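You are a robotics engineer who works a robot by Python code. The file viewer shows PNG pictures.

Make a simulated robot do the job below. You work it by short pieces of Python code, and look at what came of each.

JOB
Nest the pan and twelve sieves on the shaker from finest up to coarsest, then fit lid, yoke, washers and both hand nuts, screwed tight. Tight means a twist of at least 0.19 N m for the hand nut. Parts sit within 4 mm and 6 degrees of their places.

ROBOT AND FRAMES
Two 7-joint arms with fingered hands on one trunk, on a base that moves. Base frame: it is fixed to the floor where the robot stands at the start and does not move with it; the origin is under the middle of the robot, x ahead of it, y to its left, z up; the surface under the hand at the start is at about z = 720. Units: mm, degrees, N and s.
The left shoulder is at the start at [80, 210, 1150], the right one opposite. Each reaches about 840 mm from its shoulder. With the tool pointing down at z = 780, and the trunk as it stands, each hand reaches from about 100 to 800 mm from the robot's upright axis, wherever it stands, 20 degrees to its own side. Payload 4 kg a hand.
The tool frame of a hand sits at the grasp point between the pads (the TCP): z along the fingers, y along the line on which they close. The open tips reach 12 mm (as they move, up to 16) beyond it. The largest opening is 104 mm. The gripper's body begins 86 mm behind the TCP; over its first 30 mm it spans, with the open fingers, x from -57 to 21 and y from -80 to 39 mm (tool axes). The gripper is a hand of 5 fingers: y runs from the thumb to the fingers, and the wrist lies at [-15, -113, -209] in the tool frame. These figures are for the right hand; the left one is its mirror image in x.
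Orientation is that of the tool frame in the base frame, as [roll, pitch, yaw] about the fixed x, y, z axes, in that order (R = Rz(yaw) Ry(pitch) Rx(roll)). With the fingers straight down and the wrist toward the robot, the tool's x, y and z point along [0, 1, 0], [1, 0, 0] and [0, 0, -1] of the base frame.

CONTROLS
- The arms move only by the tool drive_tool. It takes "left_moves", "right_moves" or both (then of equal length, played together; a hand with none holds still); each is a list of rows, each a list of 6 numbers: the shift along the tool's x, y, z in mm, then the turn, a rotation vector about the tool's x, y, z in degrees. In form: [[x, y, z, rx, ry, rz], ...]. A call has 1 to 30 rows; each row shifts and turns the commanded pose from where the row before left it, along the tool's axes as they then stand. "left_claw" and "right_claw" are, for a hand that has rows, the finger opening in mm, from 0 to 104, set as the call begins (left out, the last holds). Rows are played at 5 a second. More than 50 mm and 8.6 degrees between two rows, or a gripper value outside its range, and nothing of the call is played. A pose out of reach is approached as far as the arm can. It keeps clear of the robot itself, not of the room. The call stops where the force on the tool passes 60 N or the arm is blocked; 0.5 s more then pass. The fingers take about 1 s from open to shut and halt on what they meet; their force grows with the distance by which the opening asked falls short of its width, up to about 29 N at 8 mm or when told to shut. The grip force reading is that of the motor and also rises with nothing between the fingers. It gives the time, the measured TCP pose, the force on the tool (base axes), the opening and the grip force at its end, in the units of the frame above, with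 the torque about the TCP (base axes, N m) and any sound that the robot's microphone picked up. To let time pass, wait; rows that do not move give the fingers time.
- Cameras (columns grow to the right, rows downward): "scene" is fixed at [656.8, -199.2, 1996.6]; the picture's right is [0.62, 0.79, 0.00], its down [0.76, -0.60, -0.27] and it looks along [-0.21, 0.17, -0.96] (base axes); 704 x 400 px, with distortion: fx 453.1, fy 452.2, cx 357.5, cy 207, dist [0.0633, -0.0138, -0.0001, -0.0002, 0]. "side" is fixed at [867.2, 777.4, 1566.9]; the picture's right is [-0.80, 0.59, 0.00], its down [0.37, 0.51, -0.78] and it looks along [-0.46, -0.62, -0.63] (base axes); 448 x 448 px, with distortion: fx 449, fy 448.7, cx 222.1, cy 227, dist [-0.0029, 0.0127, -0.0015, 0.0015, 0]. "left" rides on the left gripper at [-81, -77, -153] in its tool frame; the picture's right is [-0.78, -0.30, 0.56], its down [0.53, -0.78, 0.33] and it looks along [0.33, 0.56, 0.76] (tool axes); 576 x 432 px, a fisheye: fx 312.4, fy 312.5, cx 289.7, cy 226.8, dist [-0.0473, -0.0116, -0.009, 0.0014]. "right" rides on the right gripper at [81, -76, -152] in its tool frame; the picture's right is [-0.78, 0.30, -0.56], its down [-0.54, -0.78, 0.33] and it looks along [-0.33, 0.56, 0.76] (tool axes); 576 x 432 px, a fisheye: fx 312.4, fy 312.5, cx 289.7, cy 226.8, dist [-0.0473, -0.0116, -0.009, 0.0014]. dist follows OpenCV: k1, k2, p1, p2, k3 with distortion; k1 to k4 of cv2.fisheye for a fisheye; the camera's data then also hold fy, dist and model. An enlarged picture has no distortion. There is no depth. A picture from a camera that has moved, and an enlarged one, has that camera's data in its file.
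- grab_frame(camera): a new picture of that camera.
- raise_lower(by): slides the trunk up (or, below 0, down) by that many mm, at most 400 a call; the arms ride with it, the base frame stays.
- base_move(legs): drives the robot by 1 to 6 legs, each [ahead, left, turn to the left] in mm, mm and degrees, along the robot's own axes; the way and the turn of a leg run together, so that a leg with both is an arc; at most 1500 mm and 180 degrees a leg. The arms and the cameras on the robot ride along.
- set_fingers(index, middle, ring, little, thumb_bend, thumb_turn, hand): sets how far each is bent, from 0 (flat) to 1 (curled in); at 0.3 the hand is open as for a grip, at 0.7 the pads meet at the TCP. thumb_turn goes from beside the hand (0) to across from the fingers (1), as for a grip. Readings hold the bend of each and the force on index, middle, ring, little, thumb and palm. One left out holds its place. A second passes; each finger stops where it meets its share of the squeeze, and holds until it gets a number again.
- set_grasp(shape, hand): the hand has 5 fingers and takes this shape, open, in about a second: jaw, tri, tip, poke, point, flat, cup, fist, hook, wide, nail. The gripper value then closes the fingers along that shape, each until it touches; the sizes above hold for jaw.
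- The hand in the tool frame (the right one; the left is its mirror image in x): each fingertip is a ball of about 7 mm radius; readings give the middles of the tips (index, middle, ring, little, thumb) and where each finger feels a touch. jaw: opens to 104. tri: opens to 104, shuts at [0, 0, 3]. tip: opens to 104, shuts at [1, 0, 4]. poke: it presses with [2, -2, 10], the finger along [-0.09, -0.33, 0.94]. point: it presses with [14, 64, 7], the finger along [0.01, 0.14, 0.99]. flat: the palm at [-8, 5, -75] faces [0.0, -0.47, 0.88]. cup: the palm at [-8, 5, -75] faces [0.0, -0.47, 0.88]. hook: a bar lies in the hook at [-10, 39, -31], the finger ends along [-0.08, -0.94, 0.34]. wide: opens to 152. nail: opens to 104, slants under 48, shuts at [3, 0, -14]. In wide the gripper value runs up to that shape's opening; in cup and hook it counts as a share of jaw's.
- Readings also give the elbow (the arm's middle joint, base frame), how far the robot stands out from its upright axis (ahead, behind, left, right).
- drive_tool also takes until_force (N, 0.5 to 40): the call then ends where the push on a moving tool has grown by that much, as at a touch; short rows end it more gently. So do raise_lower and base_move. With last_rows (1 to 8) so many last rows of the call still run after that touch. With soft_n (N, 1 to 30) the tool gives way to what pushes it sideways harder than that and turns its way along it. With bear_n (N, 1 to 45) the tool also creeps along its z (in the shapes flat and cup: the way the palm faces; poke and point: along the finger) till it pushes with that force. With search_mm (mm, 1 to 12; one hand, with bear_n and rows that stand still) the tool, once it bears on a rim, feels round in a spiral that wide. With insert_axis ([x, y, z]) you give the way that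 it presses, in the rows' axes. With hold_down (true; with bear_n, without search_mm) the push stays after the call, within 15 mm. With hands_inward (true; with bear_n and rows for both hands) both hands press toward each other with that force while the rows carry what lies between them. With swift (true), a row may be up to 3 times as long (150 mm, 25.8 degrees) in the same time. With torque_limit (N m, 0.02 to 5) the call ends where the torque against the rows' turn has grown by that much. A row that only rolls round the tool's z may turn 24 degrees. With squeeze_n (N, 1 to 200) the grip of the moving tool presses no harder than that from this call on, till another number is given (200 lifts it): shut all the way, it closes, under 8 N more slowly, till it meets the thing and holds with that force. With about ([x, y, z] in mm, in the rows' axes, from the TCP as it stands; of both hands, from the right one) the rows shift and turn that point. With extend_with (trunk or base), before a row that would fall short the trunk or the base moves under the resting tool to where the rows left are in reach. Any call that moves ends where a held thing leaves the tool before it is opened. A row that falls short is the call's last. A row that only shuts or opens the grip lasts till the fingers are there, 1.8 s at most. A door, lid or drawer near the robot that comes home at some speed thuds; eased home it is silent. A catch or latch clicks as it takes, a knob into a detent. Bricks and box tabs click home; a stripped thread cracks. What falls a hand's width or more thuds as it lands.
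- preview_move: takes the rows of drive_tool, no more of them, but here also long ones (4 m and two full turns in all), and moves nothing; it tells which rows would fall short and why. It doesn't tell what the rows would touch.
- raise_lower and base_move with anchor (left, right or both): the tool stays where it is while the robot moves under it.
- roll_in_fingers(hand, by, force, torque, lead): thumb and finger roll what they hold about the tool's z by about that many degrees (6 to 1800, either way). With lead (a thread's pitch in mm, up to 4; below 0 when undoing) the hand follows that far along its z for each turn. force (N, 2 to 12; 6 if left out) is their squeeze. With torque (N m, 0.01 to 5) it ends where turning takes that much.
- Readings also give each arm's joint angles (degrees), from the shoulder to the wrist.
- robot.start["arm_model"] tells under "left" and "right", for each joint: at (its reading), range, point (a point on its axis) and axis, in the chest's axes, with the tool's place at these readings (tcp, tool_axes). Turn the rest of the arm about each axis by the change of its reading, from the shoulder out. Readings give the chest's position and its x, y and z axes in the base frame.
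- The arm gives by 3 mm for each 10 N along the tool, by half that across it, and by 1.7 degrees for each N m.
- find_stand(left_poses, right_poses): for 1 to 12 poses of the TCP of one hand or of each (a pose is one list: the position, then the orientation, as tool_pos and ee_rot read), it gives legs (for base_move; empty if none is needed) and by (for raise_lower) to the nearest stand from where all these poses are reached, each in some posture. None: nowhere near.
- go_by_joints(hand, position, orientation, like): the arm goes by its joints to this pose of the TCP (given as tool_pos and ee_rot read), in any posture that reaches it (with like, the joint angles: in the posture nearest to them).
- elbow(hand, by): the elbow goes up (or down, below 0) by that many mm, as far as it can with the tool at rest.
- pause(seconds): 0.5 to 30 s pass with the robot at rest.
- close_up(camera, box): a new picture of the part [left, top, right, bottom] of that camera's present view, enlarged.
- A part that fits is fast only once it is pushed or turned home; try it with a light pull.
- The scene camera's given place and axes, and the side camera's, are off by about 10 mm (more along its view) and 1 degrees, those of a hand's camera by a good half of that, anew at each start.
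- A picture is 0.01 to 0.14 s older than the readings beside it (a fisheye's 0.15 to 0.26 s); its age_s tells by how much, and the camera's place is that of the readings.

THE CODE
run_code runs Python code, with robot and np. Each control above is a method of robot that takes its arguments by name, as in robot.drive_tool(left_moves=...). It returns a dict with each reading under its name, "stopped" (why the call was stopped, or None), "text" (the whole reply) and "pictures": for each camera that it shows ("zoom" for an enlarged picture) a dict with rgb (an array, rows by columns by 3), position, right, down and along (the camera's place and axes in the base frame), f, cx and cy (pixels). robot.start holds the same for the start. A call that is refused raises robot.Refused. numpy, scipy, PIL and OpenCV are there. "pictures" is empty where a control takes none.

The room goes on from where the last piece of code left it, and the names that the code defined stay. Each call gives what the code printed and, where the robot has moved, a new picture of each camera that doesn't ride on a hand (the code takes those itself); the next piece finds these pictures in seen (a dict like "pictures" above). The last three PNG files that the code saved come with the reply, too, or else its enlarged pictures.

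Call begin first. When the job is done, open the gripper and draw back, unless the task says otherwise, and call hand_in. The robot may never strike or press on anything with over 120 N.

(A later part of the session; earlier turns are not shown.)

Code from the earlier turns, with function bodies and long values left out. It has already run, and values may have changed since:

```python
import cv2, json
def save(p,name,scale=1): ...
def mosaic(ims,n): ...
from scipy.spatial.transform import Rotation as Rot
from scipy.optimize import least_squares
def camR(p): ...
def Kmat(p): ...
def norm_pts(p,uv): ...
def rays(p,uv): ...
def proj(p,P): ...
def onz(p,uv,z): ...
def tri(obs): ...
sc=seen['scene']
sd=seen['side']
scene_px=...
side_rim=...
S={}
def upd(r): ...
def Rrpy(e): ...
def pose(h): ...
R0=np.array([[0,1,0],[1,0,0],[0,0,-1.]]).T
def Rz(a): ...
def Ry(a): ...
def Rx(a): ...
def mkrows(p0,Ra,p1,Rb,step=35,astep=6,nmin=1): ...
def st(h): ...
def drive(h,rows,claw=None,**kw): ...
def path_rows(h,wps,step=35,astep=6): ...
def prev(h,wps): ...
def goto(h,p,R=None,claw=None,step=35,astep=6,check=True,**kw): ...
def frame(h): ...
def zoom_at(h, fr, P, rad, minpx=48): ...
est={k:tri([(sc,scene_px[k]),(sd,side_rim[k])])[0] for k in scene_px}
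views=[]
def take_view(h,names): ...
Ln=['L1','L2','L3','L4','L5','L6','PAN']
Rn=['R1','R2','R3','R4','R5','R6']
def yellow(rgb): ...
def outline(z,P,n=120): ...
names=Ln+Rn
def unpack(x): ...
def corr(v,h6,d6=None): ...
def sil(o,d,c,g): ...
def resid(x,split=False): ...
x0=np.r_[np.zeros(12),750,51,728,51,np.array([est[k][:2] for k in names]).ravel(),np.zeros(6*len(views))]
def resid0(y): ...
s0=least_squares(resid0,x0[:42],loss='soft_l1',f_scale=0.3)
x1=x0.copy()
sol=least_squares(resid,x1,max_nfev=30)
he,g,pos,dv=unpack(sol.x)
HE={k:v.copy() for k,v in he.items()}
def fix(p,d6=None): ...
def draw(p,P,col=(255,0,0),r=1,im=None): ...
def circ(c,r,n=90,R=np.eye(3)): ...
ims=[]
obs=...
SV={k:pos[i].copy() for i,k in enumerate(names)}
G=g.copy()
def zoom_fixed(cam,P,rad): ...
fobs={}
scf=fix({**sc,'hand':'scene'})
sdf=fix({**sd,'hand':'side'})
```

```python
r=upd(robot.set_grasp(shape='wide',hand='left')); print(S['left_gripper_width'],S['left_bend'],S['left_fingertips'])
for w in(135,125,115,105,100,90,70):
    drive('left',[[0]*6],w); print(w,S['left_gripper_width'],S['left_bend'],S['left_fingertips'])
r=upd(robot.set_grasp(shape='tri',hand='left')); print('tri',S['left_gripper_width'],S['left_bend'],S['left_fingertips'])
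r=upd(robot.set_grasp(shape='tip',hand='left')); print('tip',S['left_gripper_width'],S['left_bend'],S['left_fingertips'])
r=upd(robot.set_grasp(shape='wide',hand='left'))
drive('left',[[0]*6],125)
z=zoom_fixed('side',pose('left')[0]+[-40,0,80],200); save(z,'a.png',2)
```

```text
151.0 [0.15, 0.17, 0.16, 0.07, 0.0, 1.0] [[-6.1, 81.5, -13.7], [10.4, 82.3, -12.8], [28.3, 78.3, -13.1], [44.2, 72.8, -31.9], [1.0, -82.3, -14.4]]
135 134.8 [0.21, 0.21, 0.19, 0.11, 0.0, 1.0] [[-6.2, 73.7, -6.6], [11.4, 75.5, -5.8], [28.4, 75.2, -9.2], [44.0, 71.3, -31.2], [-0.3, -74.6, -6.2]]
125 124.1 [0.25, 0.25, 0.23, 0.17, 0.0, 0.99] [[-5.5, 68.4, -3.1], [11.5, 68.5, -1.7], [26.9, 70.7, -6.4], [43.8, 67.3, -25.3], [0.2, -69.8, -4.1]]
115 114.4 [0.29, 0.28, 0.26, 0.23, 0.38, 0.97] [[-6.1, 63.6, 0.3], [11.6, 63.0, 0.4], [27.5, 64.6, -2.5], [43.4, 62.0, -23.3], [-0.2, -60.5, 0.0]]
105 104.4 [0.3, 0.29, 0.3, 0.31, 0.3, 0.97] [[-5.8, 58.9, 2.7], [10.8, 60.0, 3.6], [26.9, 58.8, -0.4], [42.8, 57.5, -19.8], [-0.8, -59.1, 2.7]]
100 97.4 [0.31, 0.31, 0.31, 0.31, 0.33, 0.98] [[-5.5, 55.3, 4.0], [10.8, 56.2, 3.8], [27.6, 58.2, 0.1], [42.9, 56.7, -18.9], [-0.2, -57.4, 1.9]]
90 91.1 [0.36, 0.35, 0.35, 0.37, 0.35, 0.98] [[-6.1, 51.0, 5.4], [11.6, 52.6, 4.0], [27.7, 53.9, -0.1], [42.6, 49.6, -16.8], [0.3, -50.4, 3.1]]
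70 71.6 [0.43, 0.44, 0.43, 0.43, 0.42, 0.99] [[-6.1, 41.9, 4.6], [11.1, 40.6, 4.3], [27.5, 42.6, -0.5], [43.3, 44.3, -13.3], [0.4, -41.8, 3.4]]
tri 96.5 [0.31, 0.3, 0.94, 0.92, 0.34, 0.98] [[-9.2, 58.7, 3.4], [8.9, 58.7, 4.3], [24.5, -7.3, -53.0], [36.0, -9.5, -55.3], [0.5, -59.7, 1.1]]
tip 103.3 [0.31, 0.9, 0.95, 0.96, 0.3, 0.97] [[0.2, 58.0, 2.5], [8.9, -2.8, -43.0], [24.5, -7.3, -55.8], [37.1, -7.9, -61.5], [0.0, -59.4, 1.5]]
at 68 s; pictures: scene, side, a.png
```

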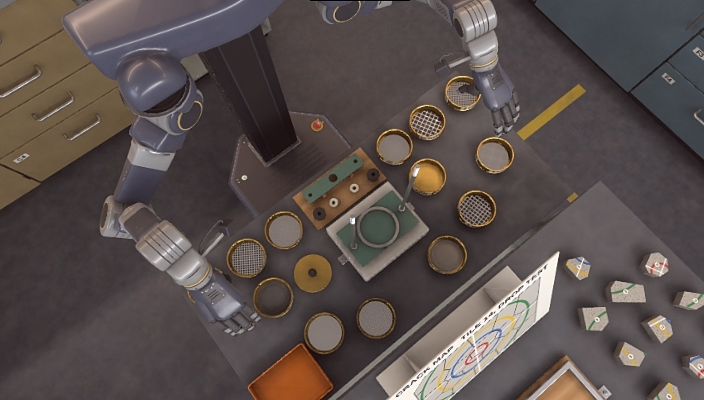

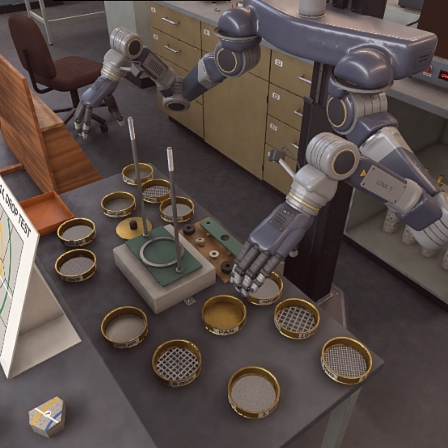

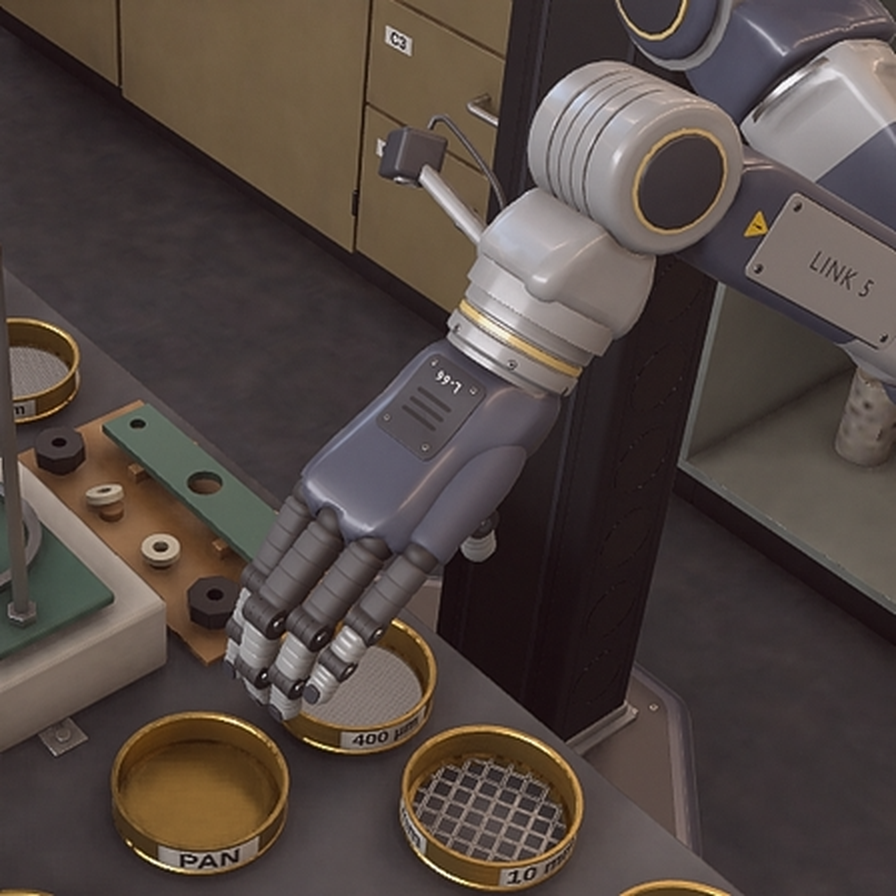

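```python
goto('left',[470,330,1200],R0); goto('left',[493,10,1200],R0); upd(robot.pause(seconds=0.5)); print(st('left'),S['left_elbow'],S['left_joint angles'])
fr=frame('left'); save(fr,'a.png',1.5); v1=fr
ff=fix(fr)
zA=zoom_at('left',ff,[493,15,801],110); zB=zoom_at('left',ff,[493,-66,1120],35); zC=zoom_at('left',ff,[330,15,735],150)
im=draw(fix(zA),circ([493,15,801],55)); im=draw(fix(zA),[[493,-67,803],[493,97,803]],im=im,r=3)
im2=draw(fix(zB),np.r_[circ([493,-67,1134],5,20),circ([493,97,1134],5,20)])
save(np.hstack([im,im2,zC['rgb']]),'b.png')
```

```text
left t=72.8 pos=[494.7, 9.1, 1201.3] rot=[179.9, -0.1, 90.1] F=[-0.2, 0.5, 0.3] T=[0.0, -0.01, 0.0] w=123.8 gf=0.0 ff=[0.0, 0.0, 0.0, 0.1, 0.0, 0.0] stop=None [354.8, 284.0, 1254.8] [11.2, 112.5, -58.9, 79.2, 70.4, -110.2, 62.1]
at 73 s; pictures: scene, side, a.png, b.png
```

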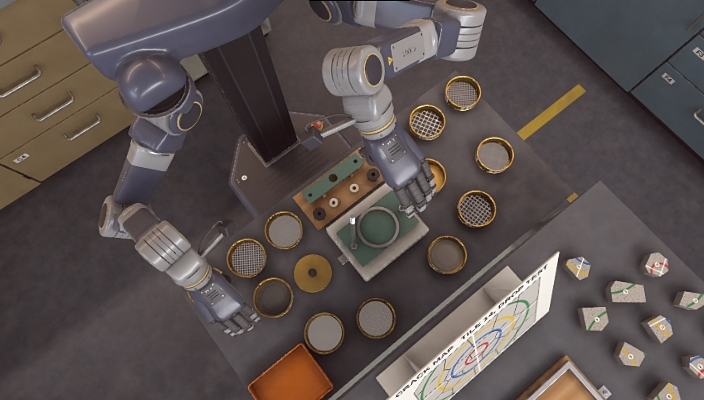

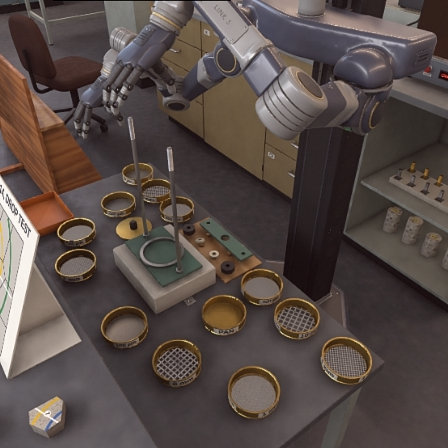

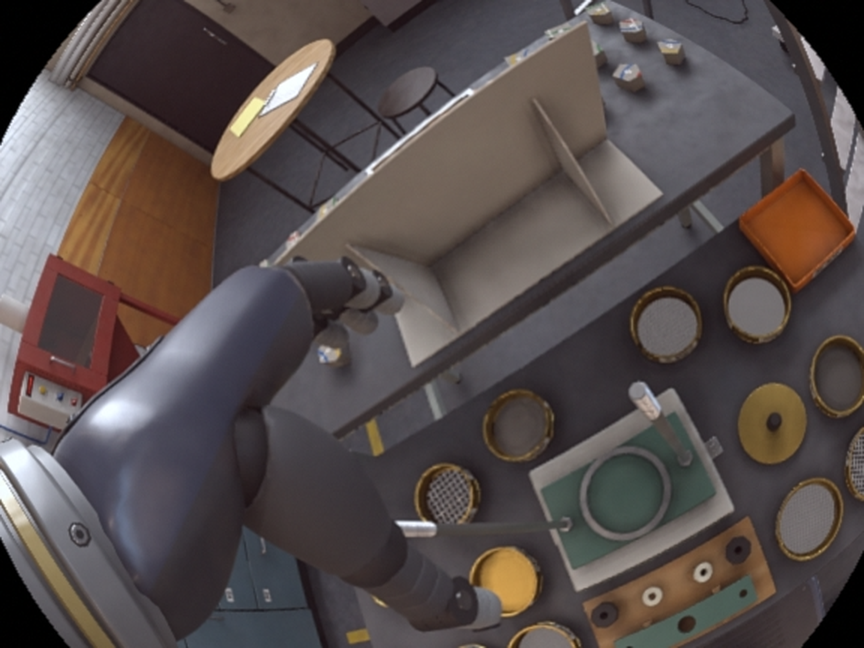

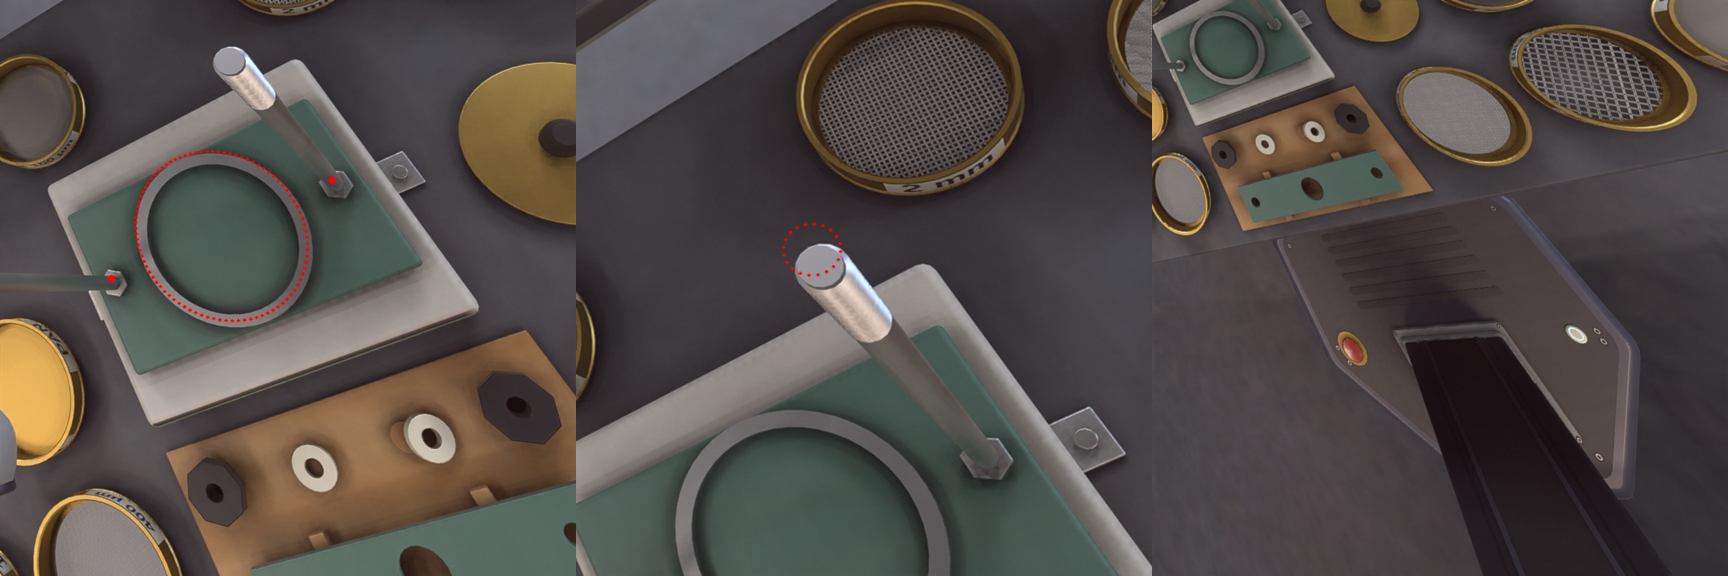

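```python
rv=[]
def ringview(h):
    upd(robot.pause(seconds=0.5)); fr=frame(h); ff=fix(fr)
    fr['ring']=zoom_at(h,ff,[490,15,801],62); rv.append(fr); return fr
v1['ring']=zA; rv.append(v1)
for zz in(1080,960,880):
    r=goto('left',[490,9,zz],R0,until_force=6); fr=ringview('left'); print(st('left'),S['left_elbow'])
    if r['stopped']: break
save(np.hstack([v['ring']['rgb'] for v in rv[1:]]),'a.png'); save(fr,'b.png',1.5)
save(zoom_fixed('side',[450,15,1000],230),'c.png',2)
```

```text
left t=79.2 pos=[487.1, 10.4, 1079.6] rot=[179.9, -0.1, 90.1] F=[0.3, 0.2, 0.1] T=[-0.01, 0.0, 0.04] w=123.8 gf=0.0 ff=[0.0, 0.1, 0.1, 0.0, 0.1, 0.0] stop=None [354.3, 315.3, 1203.1]
left t=84.9 pos=[491.6, 9.3, 962.1] rot=[-179.7, 0.4, 90.1] F=[-0.2, -0.9, 0.1] T=[-0.01, 0.0, -0.02] w=123.8 gf=0.1 ff=[0.1, 0.0, 0.1, 0.1, 0.0, 0.0] stop=None [358.1, 324.0, 1146.3]
left t=89.1 pos=[489.2, 7.5, 878.7] rot=[-179.9, -0.2, 89.5] F=[0.8, -0.8, -0.2] T=[0.0, 0.0, 0.01] w=123.8 gf=0.0 ff=[0.0, 0.0, 0.0, 0.0, 0.0, 0.1] stop=None [353.0, 321.2, 1101.9]
at 89 s; pictures: scene, side, a.png, b.png, c.png
```

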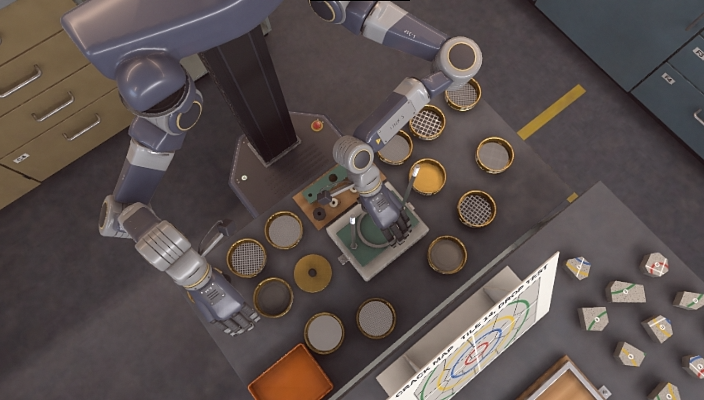

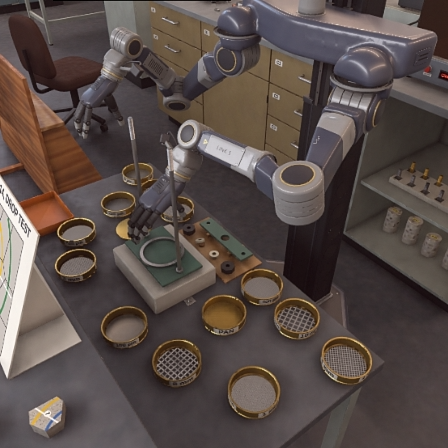

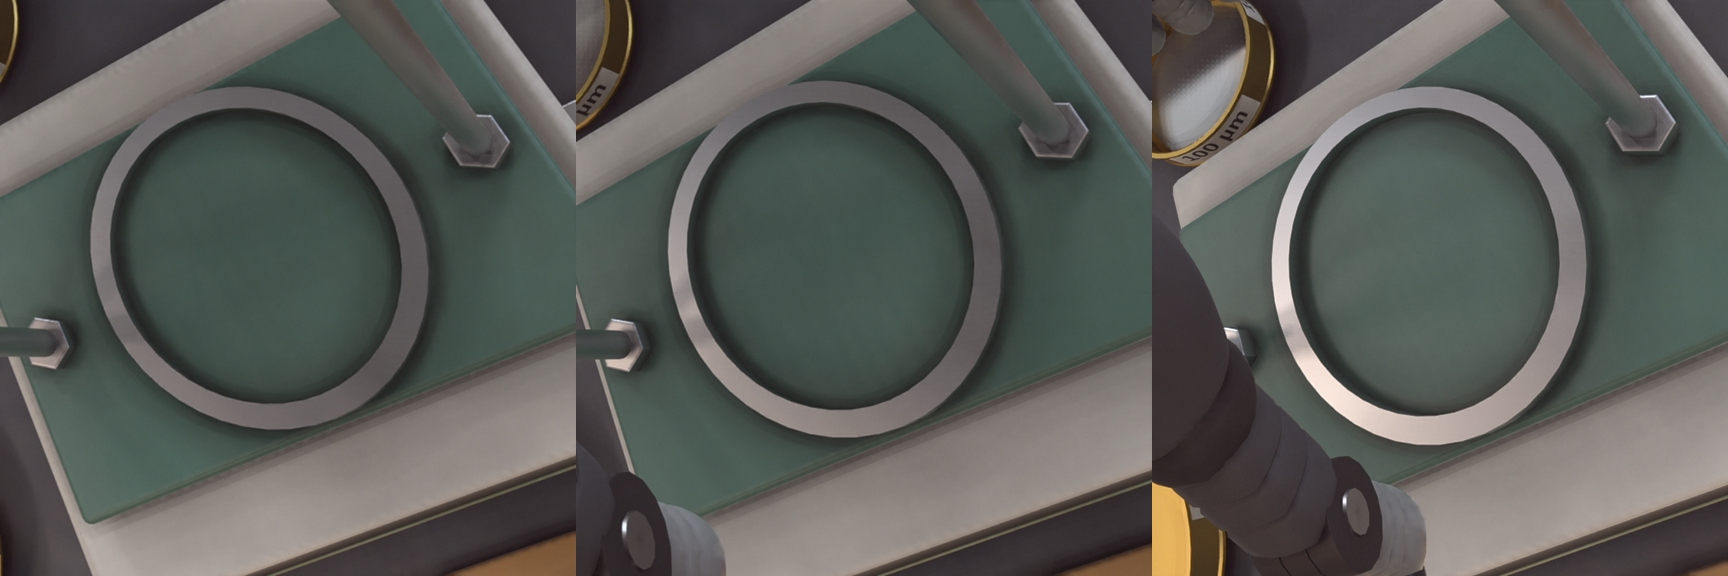

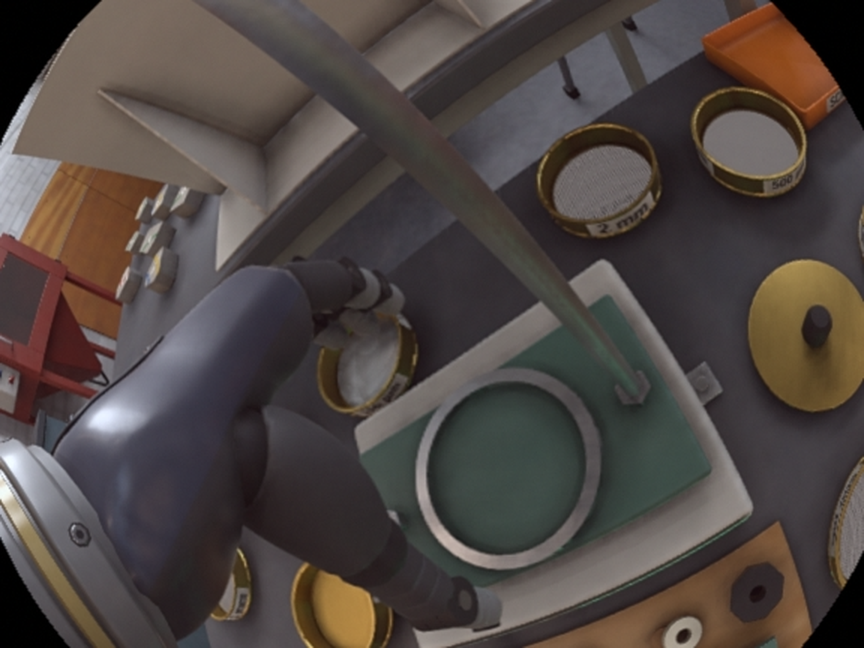

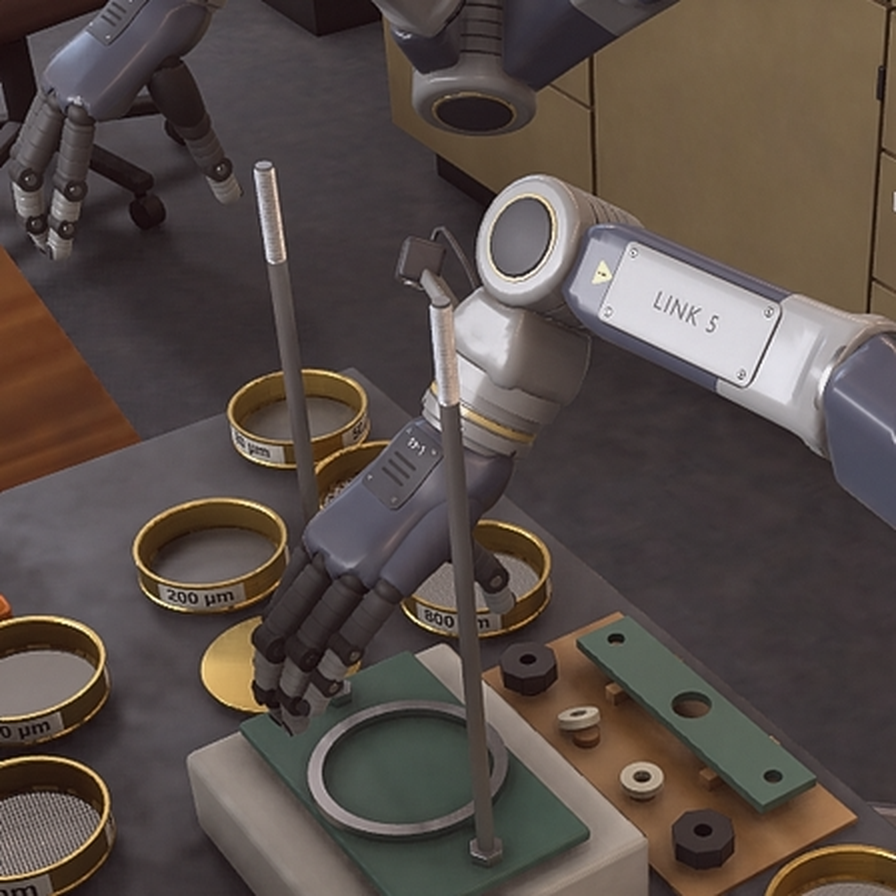

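```python
from scipy.ndimage import map_coordinates,gaussian_filter1d
def polar(p,c,rs,n=120,R=np.eye(3),a=None):
    if a is None: a=np.linspace(0,2*np.pi,n,endpoint=False)
    P=np.array(c,float)+(np.stack([np.outer(np.cos(a),rs),np.outer(np.sin(a),rs),np.zeros((len(a),len(rs)))],-1)@R.T)
    uv=proj(p,P.reshape(-1,3)); im=p['rgb'].astype(np.float32)
    out=np.stack([map_coordinates(im[...,i],[uv[:,1],uv[:,0]],order=1,cval=np.nan) for i in range(3)],-1)
    return out.reshape(len(a),len(rs),3),P,uv.reshape(len(a),len(rs),2)
def edges(p,c,r,w=3,feat=None,sign=0,n=120,R=np.eye(3),a=None,thr=0,ds=0.1,sm=0.25):
    rs=np.arange(r-w,r+w+1e-6,ds); I,P,uv=polar(p,c,rs,n,R,a)
    F=np.log(I+15) if feat is None else feat(I)[...,None]
    D=gaussian_filter1d(F,sm/ds,axis=1,order=1,mode='nearest')/ds
    sc_=np.linalg.norm(D,axis=2) if sign==0 else sign*D.mean(2)
    sc_=np.nan_to_num(sc_,nan=-1); j=sc_.argmax(1); i=np.arange(len(j))
    ok=(j>1)&(j<len(rs)-2)&(sc_[i,j]>thr)
    return uv[i,j][ok]
def planepts(p,uv,c,R=np.eye(3)):
    d=rays(p,uv); o=p['position']; nrm=R[:,2]; t=((np.array(c)-o)@nrm)/(d@nrm)
    return (o+d*t[:,None]-np.array(c))@R
red=lambda I:np.log(I[...,0]+15)
E=[]
for v in rv:
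    z=fix(v['ring']); c=np.array([490,15,801.]); ro,ri=56,48
    for w in(4,2.5):
        eo=edges(z,c,ro,w,red,-1,thr=.1); ei=edges(z,c,ri,w,red,1,thr=.1)
        f=lambda x:np.r_[np.linalg.norm(planepts(z,eo,[x[0],x[1],801]),axis=1)-x[2],np.linalg.norm(planepts(z,ei,[x[0],x[1],801]),axis=1)-x[3]]
        s=least_squares(f,[c[0],c[1],ro,ri],loss='cauchy',f_scale=.2); c[:2]=s.x[:2]; ro,ri=s.x[2:]
    print(v['tool'][0],s.x,np.median(np.abs(s.fun)),len(eo),len(ei)); E.append((z,eo,ei))
def f(x):
    return np.concatenate([np.r_[np.linalg.norm(planepts(z,eo,[x[3+2*i],x[4+2*i],x[0]]),axis=1)-x[1],np.linalg.norm(planepts(z,ei,[x[3+2*i],x[4+2*i],x[0]]),axis=1)-x[2]] for i,(z,eo,ei) in enumerate(E)])
s=least_squares(f,[801,ro,ri]+[490,15]*len(E),loss='cauchy',f_scale=.2); print(s.x)
```

```text
[ 494.7    9.1 1201.3] [490.09  14.77  56.3   48.36] 0.09471160165072945 115 120
[ 487.1   10.4 1079.6] [491.56  14.32  56.25  48.5 ] 0.011207347026747527 113 120
[491.6   9.3 962.1] [490.84  15.48  56.44  48.66] 0.006299688666061343 109 120
[489.2   7.5 878.7] [489.91  15.72  56.83  48.97] 0.008390086209292491 120 120
[805.41  55.72  47.99 489.52  14.04 490.8   13.41 489.86  14.2  488.5   13.94]
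at 89 s; pictures: none, as the robot has not moved
```

```python
AX=np.array([489.7,13.9])
LID=onz(scf,(313,273),728)[:2]; print('lid',LID)
left_on=set(SV)
SG={'left':1,'right':-1}
OFFX=5.5
def clear_for(k,h,yaw,op=122):
    R=Rz(yaw)@R0; s=SG[h]; tcp=SV[k]-(R@[s*OFFX,0,0])[:2]
    y=op/2+7
    tips=[tcp+(R@[s*a,b,0])[:2] for a,b in((-6,y),(11,y),(28,y),(43,y-3),(0,-y))]
    m=99
    for t in tips:
        for j in left_on-{k}: m=min(m,np.linalg.norm(t-SV[j])-52.3-9)
        m=min(m,np.linalg.norm(t-LID)-53-9)
        dx=max(405-t[0],t[0]-575,0); dy=max(-105-t[1],t[1]-133,0); m=min(m,np.hypot(dx,dy)-9)
    return m
for k in SV:
    h='right' if k[0]=='R' else 'left'
    print(k,[round(clear_for(k,h,-SG[h]*y)) for y in(-20,-10,0,10,20,30,40)])
goto('left',[490,9,1190],R0)
Rg=Rz(-20)@R0
goto('left',[460,225,1190],Rg)
tcp=np.r_[SV['PAN'],800]-Rg@[OFFX,0,0]
goto('left',tcp,Rg); upd(robot.pause(seconds=.5)); print(st('left'),S['left_elbow'])
fr=frame('left'); z=zoom_at('left',fix(fr),np.r_[SV['PAN'],745],58); zf=fix(z)
im=draw(zf,np.r_[circ(np.r_[SV['PAN'],750.4],52.2),circ(np.r_[SV['PAN'],750.4],48.5),circ(np.r_[SV['PAN'],728.2],52)],r=.7)
save(im,'a.png',2)
```

```text
lid [ 471.64 -193.82]
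L1 [1, 2, 2, -1, -5, -4, 2]
L2 [42, 55, 56, 48, 43, 36, 24]
L3 [74, 86, 86, 75, 63, 51, 40]
L4 [89, 90, 79, 68, 59, 51, 46]
L5 [37, 36, 38, 44, 51, 47, 38]
L6 [16, 12, 10, 10, 13, 22, 33]
PAN [8, 3, 2, 5, 11, 21, 31]
R1 [15, 14, 15, 12, 9, 8, 12]
R2 [3, 2, 3, 0, -2, -4, 0]
R3 [54, 65, 64, 56, 48, 36, 24]
R4 [13, 6, 3, 4, 9, 18, 14]
R5 [32, 34, 39, 40, 35, 25, 17]
R6 [28, 26, 29, 38, 48, 40, 30]
left t=96.9 pos=[453.3, 222.6, 797.9] rot=[180.0, 0.1, 69.8] F=[-0.6, -1.0, 0.3] T=[0.0, 0.02, -0.01] w=123.8 gf=0.0 ff=[0.0, 0.1, 0.1, 0.0, 0.0, 0.0] stop=None [99.6, 432.7, 947.2]
at 97 s; pictures: scene, side, a.png
```

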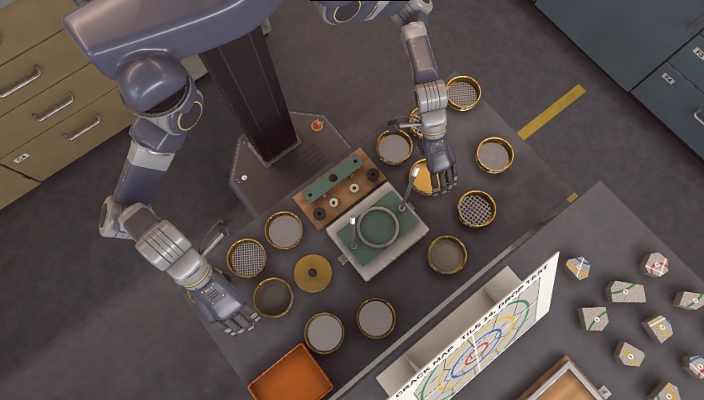

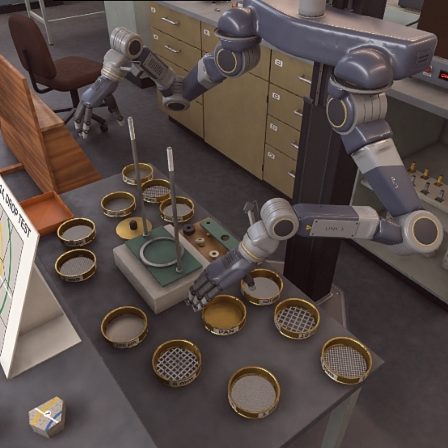

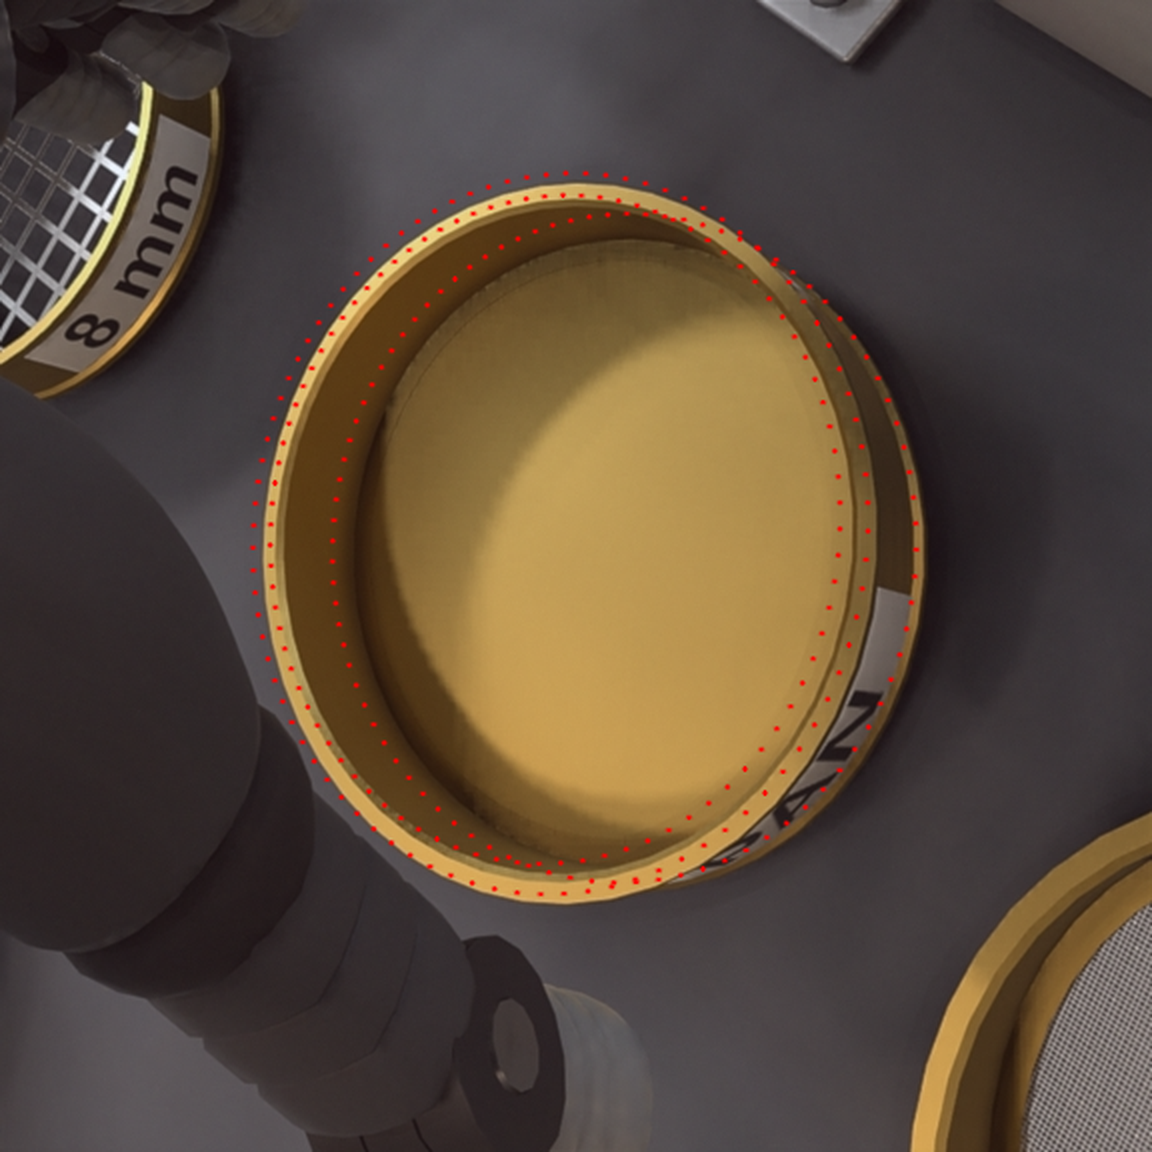

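```python
yel=lambda I:((I[...,0]+I[...,1])/2-I[...,2])/(I.mean(-1)+25)
lum=lambda I:np.log(I.mean(-1)+15)
RT,RB,DB=52.2,51.9,22.2
def tiltR(t): return Rot.from_rotvec([t[0],t[1],0],degrees=True).as_matrix()
def fit_edges(p,c0,sets,free=(1,1,1,0,0),Rb=np.eye(3),t0=(0,0),ws=(4,2,1),n=80):
    # sets: (r,dz,a0,a1,feat,sign,thr); angles from the direction towards the camera
    x=np.r_[np.array(c0,float),t0]; fi=np.array(free,bool)
    for w in ws:
        R=tiltR(x[3:])@Rb; dc=(p['position']-x[:3])@R; ac=np.arctan2(dc[1],dc[0]); E=[]
        for r,dz,a0,a1,feat,sg,thr in sets:
            a=ac+np.radians(np.linspace(a0,a1,max(10,int(n*abs(a1-a0)/180))))
            E.append(edges(p,x[:3]+R[:,2]*dz,r,w,feat,sg,R=R,a=a,thr=thr))
        def f(y,split=False):
            xx=x.copy(); xx[fi]=y; R=tiltR(xx[3:])@Rb
            rs=[np.linalg.norm(planepts(p,e,xx[:3]+R[:,2]*s[1],R)[:,:2],axis=1)-s[0] if len(e) else np.zeros(0) for e,s in zip(E,sets)]
            return rs if split else np.concatenate(rs)
        s=least_squares(f,x[fi],loss='soft_l1',f_scale=w/8); s=least_squares(f,s.x,loss='cauchy',f_scale=.15); x[fi]=s.x
    rs=f(x[fi],True)
    info=[(int((np.abs(r)<.3).sum()),len(r),round(float(np.median(r)),2) if len(r) else None) for r in rs]
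    return x,info,E
def showfit(p,x,sets,E,Rb=np.eye(3)):
    R=tiltR(x[3:])@Rb; im=p['rgb'].copy()
    for s,e in zip(sets,E):
        im=draw(p,circ(x[:3]+R[:,2]*s[1],s[0],60,R),(255,0,0),.8,im)
        for u,v in e: cv2.circle(im,(int(u*8),int(v*8)),7,(0,255,0),-1,cv2.LINE_AA,3)
    return im
SIL=[(RT,0,80,280,yel,-1,.15),(RB,-DB,-55,55,yel,-1,.15)]
x,info,E=fit_edges(zf,np.r_[SV['PAN'],750.4],SIL); print(x,info)
x5,info,E=fit_edges(zf,x[:3],SIL,free=(1,1,1,1,1)); print(x5,info)
save(showfit(zf,x,SIL,E),'a.png',1.5)
dc=zf['position']-x[:3]; ac=np.arctan2(dc[1],dc[0])
I,_,_=polar(zf,x[:3],np.arange(44,56,.05),a=ac+np.radians(np.linspace(-180,180,720)))
im=np.nan_to_num(I).astype(np.uint8).transpose(1,0,2).copy()
im=cv2.resize(im,None,fx=1.5,fy=3)
for r in range(44,56): cv2.putText(im,str(r),(0,int((r-44)*60)+12),0,.5,(255,255,255),1); cv2.line(im,(0,(r-44)*60),(40,(r-44)*60),(255,255,255))
save(im,'b.png')
```

```text
[453.41 228.76 749.73   0.     0.  ] [(87, 88, -0.0), (48, 48, -0.01)]
[453.29 228.92 749.47  -0.17  -0.58] [(88, 88, 0.0), (48, 48, -0.0)]
at 97 s; pictures: a.png, b.png
```

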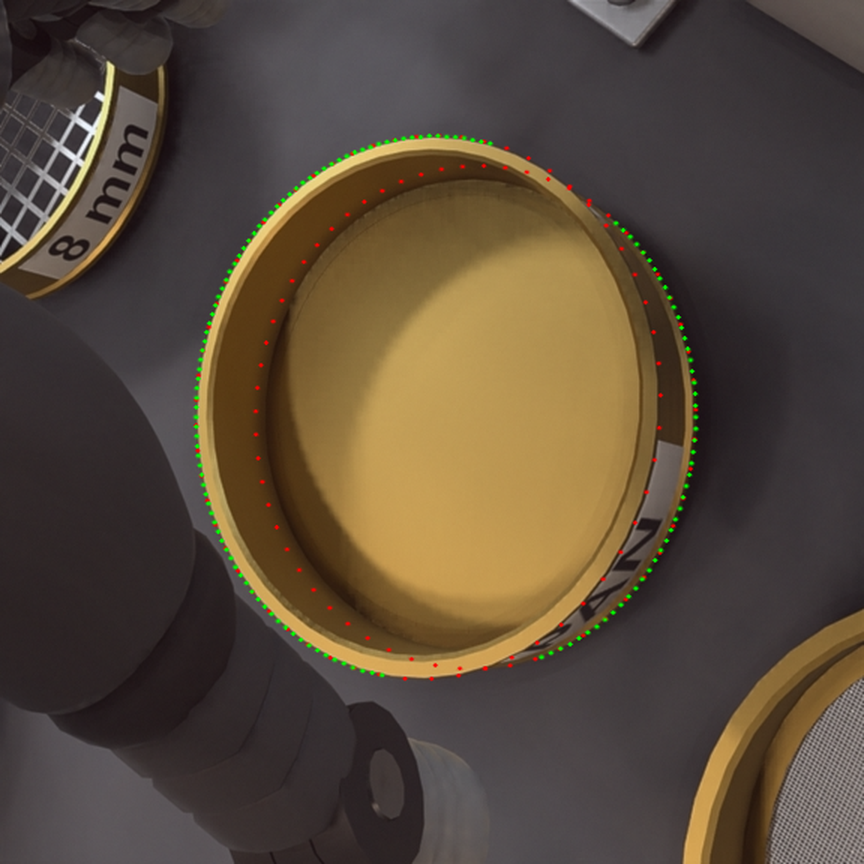

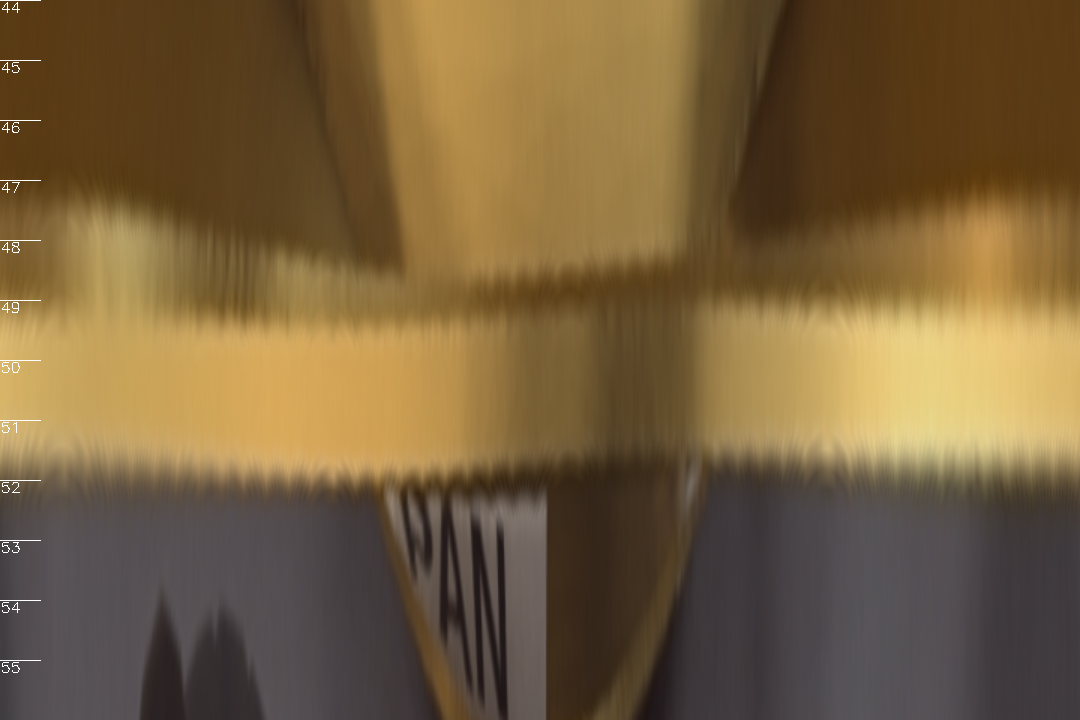

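```python
c=x[:3]; p,R=pose('left')
tcp=c+[0,0,-8]-Rg@[OFFX,0,0]
r=goto('left',tcp+[0,0,25],Rg,claw=122); print(st('left'))
r=goto('left',tcp,Rg,until_force=4); print(st('left'),tcp)
fr=frame('left'); z=zoom_at('left',fix(fr),c,62); save(z,'a.png',1.3)
save(zoom_fixed('side',c+[0,0,20],110),'b.png',1.7)
x,info,E=fit_edges(fix(z),c,SIL); p,R=pose('left'); print(x,info,(x[:3]-p)@R)
```

```text
left t=98.2 pos=[452.7, 223.9, 766.8] rot=[180.0, 0.1, 69.8] F=[-0.4, -0.2, -0.6] T=[0.01, 0.0, 0.03] w=122.0 gf=0.0 ff=[0.0, 0.0, 0.0, 0.0, 0.0, 0.0] stop=None
left t=99.7 pos=[450.0, 223.7, 741.0] rot=[179.9, 0.0, 70.1] F=[-0.2, 0.1, -0.1] T=[0.01, 0.01, 0.0] w=122.0 gf=0.0 ff=[0.0, 0.0, 0.1, 0.1, 0.0, 0.1] stop=None [451.52 223.59 741.73]
[454.39 231.02 748.18   0.     0.  ] [(25, 30, -0.06), (48, 48, -0.0)] [ 8.38  1.65 -7.17]
at 100 s; pictures: scene, side, a.png, b.png
```

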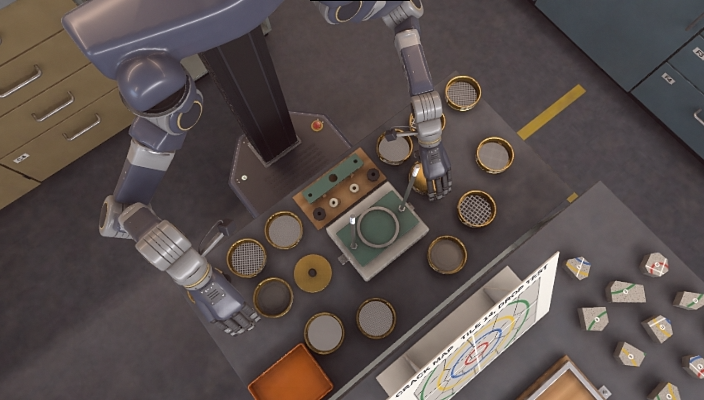

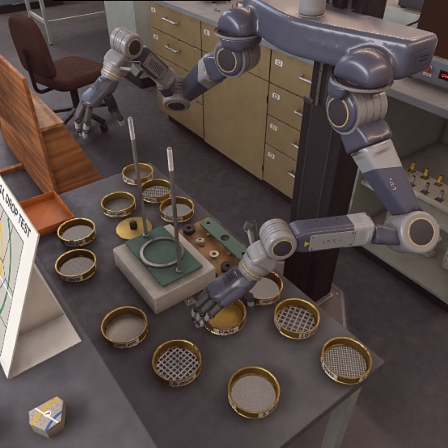

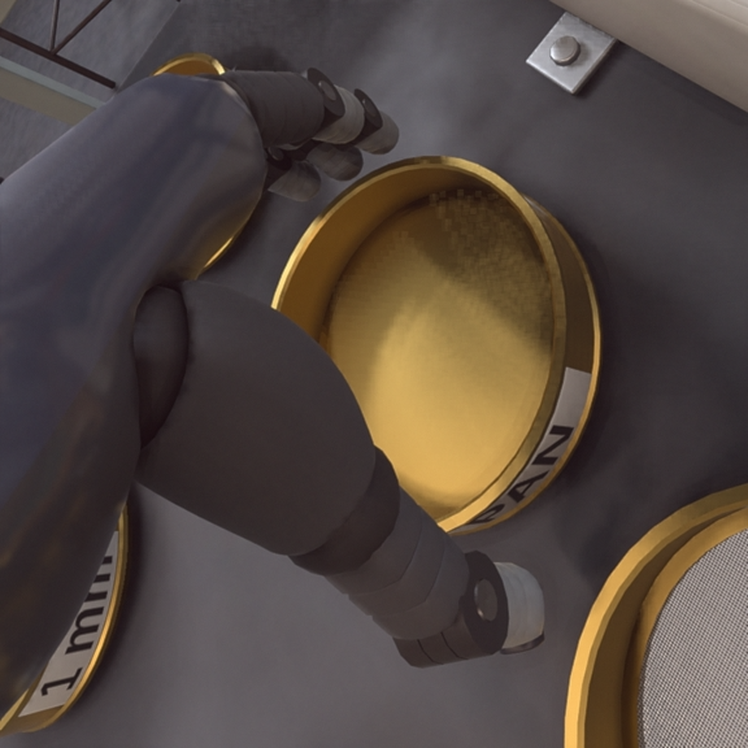

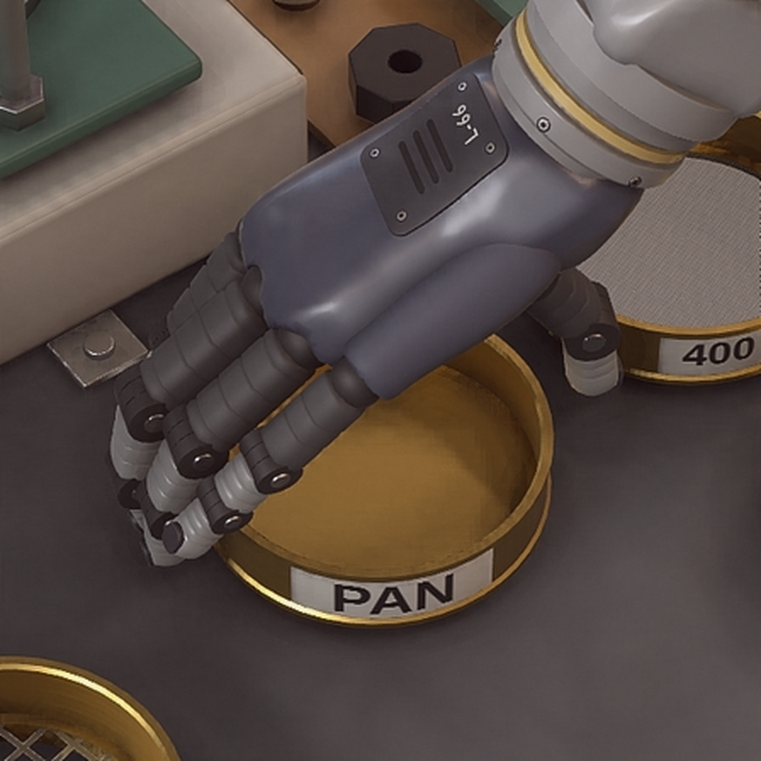

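```python
r=drive('left',[[0,1.2,0,0,0,0]]); 
r=drive('left',[[0]*6]*3,80,squeeze_n=14); print(r['text'])
r=drive('left',[[0,0,-8,0,0,0]]*3+[[0,0,-20,0,0,0]]*2+[[0]*6]*3); print(st('left'),S['left_fingertips'])
p,R=pose('left'); c=p+R@[6,0,-8]
fr=frame('left'); z=zoom_at('left',fix(fr),c,55); zf=fix(z)
x,info,E=fit_edges(zf,c,SIL); print(x,info,(x[:3]-p)@R)
x,info,E=fit_edges(zf,x[:3],SIL,free=(1,1,1,1,1)); print(x,info,(x[:3]-p)@R)
save(showfit(zf,x,SIL,E),'a.png',1.5)
save(zoom_fixed('side',c,80),'b.png',1.7)
```

```text
time: 101.4
left_tool_pos: [451.4, 222.5, 743.2]
left_ee_rot: [-179.8, -0.2, 70.3]
left_contact_force: [-1.1, -0.5, 1.7]
left_mean force: [0.15, 0.13, 0.45]
left_torque: [0.07, -0.02, 0.01]
left_gripper_width: 93.6
left_grip_force: 14.2
left_shape: wide
left_bend: [0.34, 0.33, 0.35, 0.38, 0.34, 0.97]
left_finger forces: [7.7, 3.5, 1.9, 0.1, 14.2, 0.0]
left_fingertips: [[-5.9, 54.0, 4.1], [10.4, 55.4, 3.4], [27.9, 52.8, 0.4], [42.7, 50.2, -15.7], [-0.3, -58.4, 1.7]]
left_touch: [[-6.0, 49.1, -7.3], [10.2, 50.4, 2.8], [24.9, 47.5, 0.0], -, [0.2, -51.3, -6.5]]
left_joint angles: [83.2, 42.6, -103.6, 103.6, 36.4, -54.3, 7.6]
left_elbow: [84.6, 418.1, 933.5]
right_tool_pos: [449.7, -349.3, 980.5]
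right_ee_rot: [-180.0, 0.0, 90.0]
right_contact_force: [0.3, -0.1, -0.6]
right_mean force: [-0.17, 0.18, 0.15]
right_torque: [0.04, -0.01, 0.01]
right_gripper_width: 103.7
right_grip_force: 0.1
right_shape: jaw
right_bend: [0.3, 0.3, 0.3, 0.3, 0.3, 0.97]
right_finger forces: [0.1, 0.0, 0.1, 0.0, 0.0, 0.1]
right_fingertips: [[6.2, 58.0, 3.4], [-11.0, 59.1, 4.0], [-28.7, 59.4, 0.5], [-43.1, 57.3, -18.9], [0.9, -58.9, 1.7]]
right_joint angles: [71.6, 56.4, -50.4, 112.4, 53.6, -98.7, 12.7]
right_elbow: [142.6, -444.7, 972.5]
left joints allow a turn about the tool's z of: [190.0, -100.0]
trunk travel left (down, up): [-525.0, 315.0]
robot x, y, heading: [0.0, -1.5, 0.1]
stands out: [529.0, 270.0, 493.0, 516.0]
chest position: [1.8, -0.4, 1150.0]
chest axes: [[1.0, 0.0, -0.0016], [0.0, 1.0, 0.0003], [0.0016, -0.0003, 1.0]]
left t=103.2 pos=[451.9, 223.1, 806.7] rot=[-179.9, -0.1, 70.2] F=[-0.2, 0.4, -0.7] T=[-0.02, 0.02, -0.01] w=93.1 gf=14.0 ff=[8.6, 3.9, 2.1, 0.1, 14.1, 0.0] stop=None [[-5.9, 54.0, 4.1], [10.4, 55.4, 3.4], [27.1, 53.4, 0.4], [42.7, 50.2, -15.7], [0.8, -56.9, 2.2]]
[452.94 229.55 811.58   0.     0.  ] [(22, 30, 0.02), (33, 44, -0.01)] [ 6.42 -1.22 -4.87]
[451.72 229.14 815.39   0.48   4.4 ] [(22, 34, -0.01), (37, 41, 0.0)] [ 5.64 -2.23 -8.67]
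at 103 s; pictures: scene, side, a.png, b.png
```

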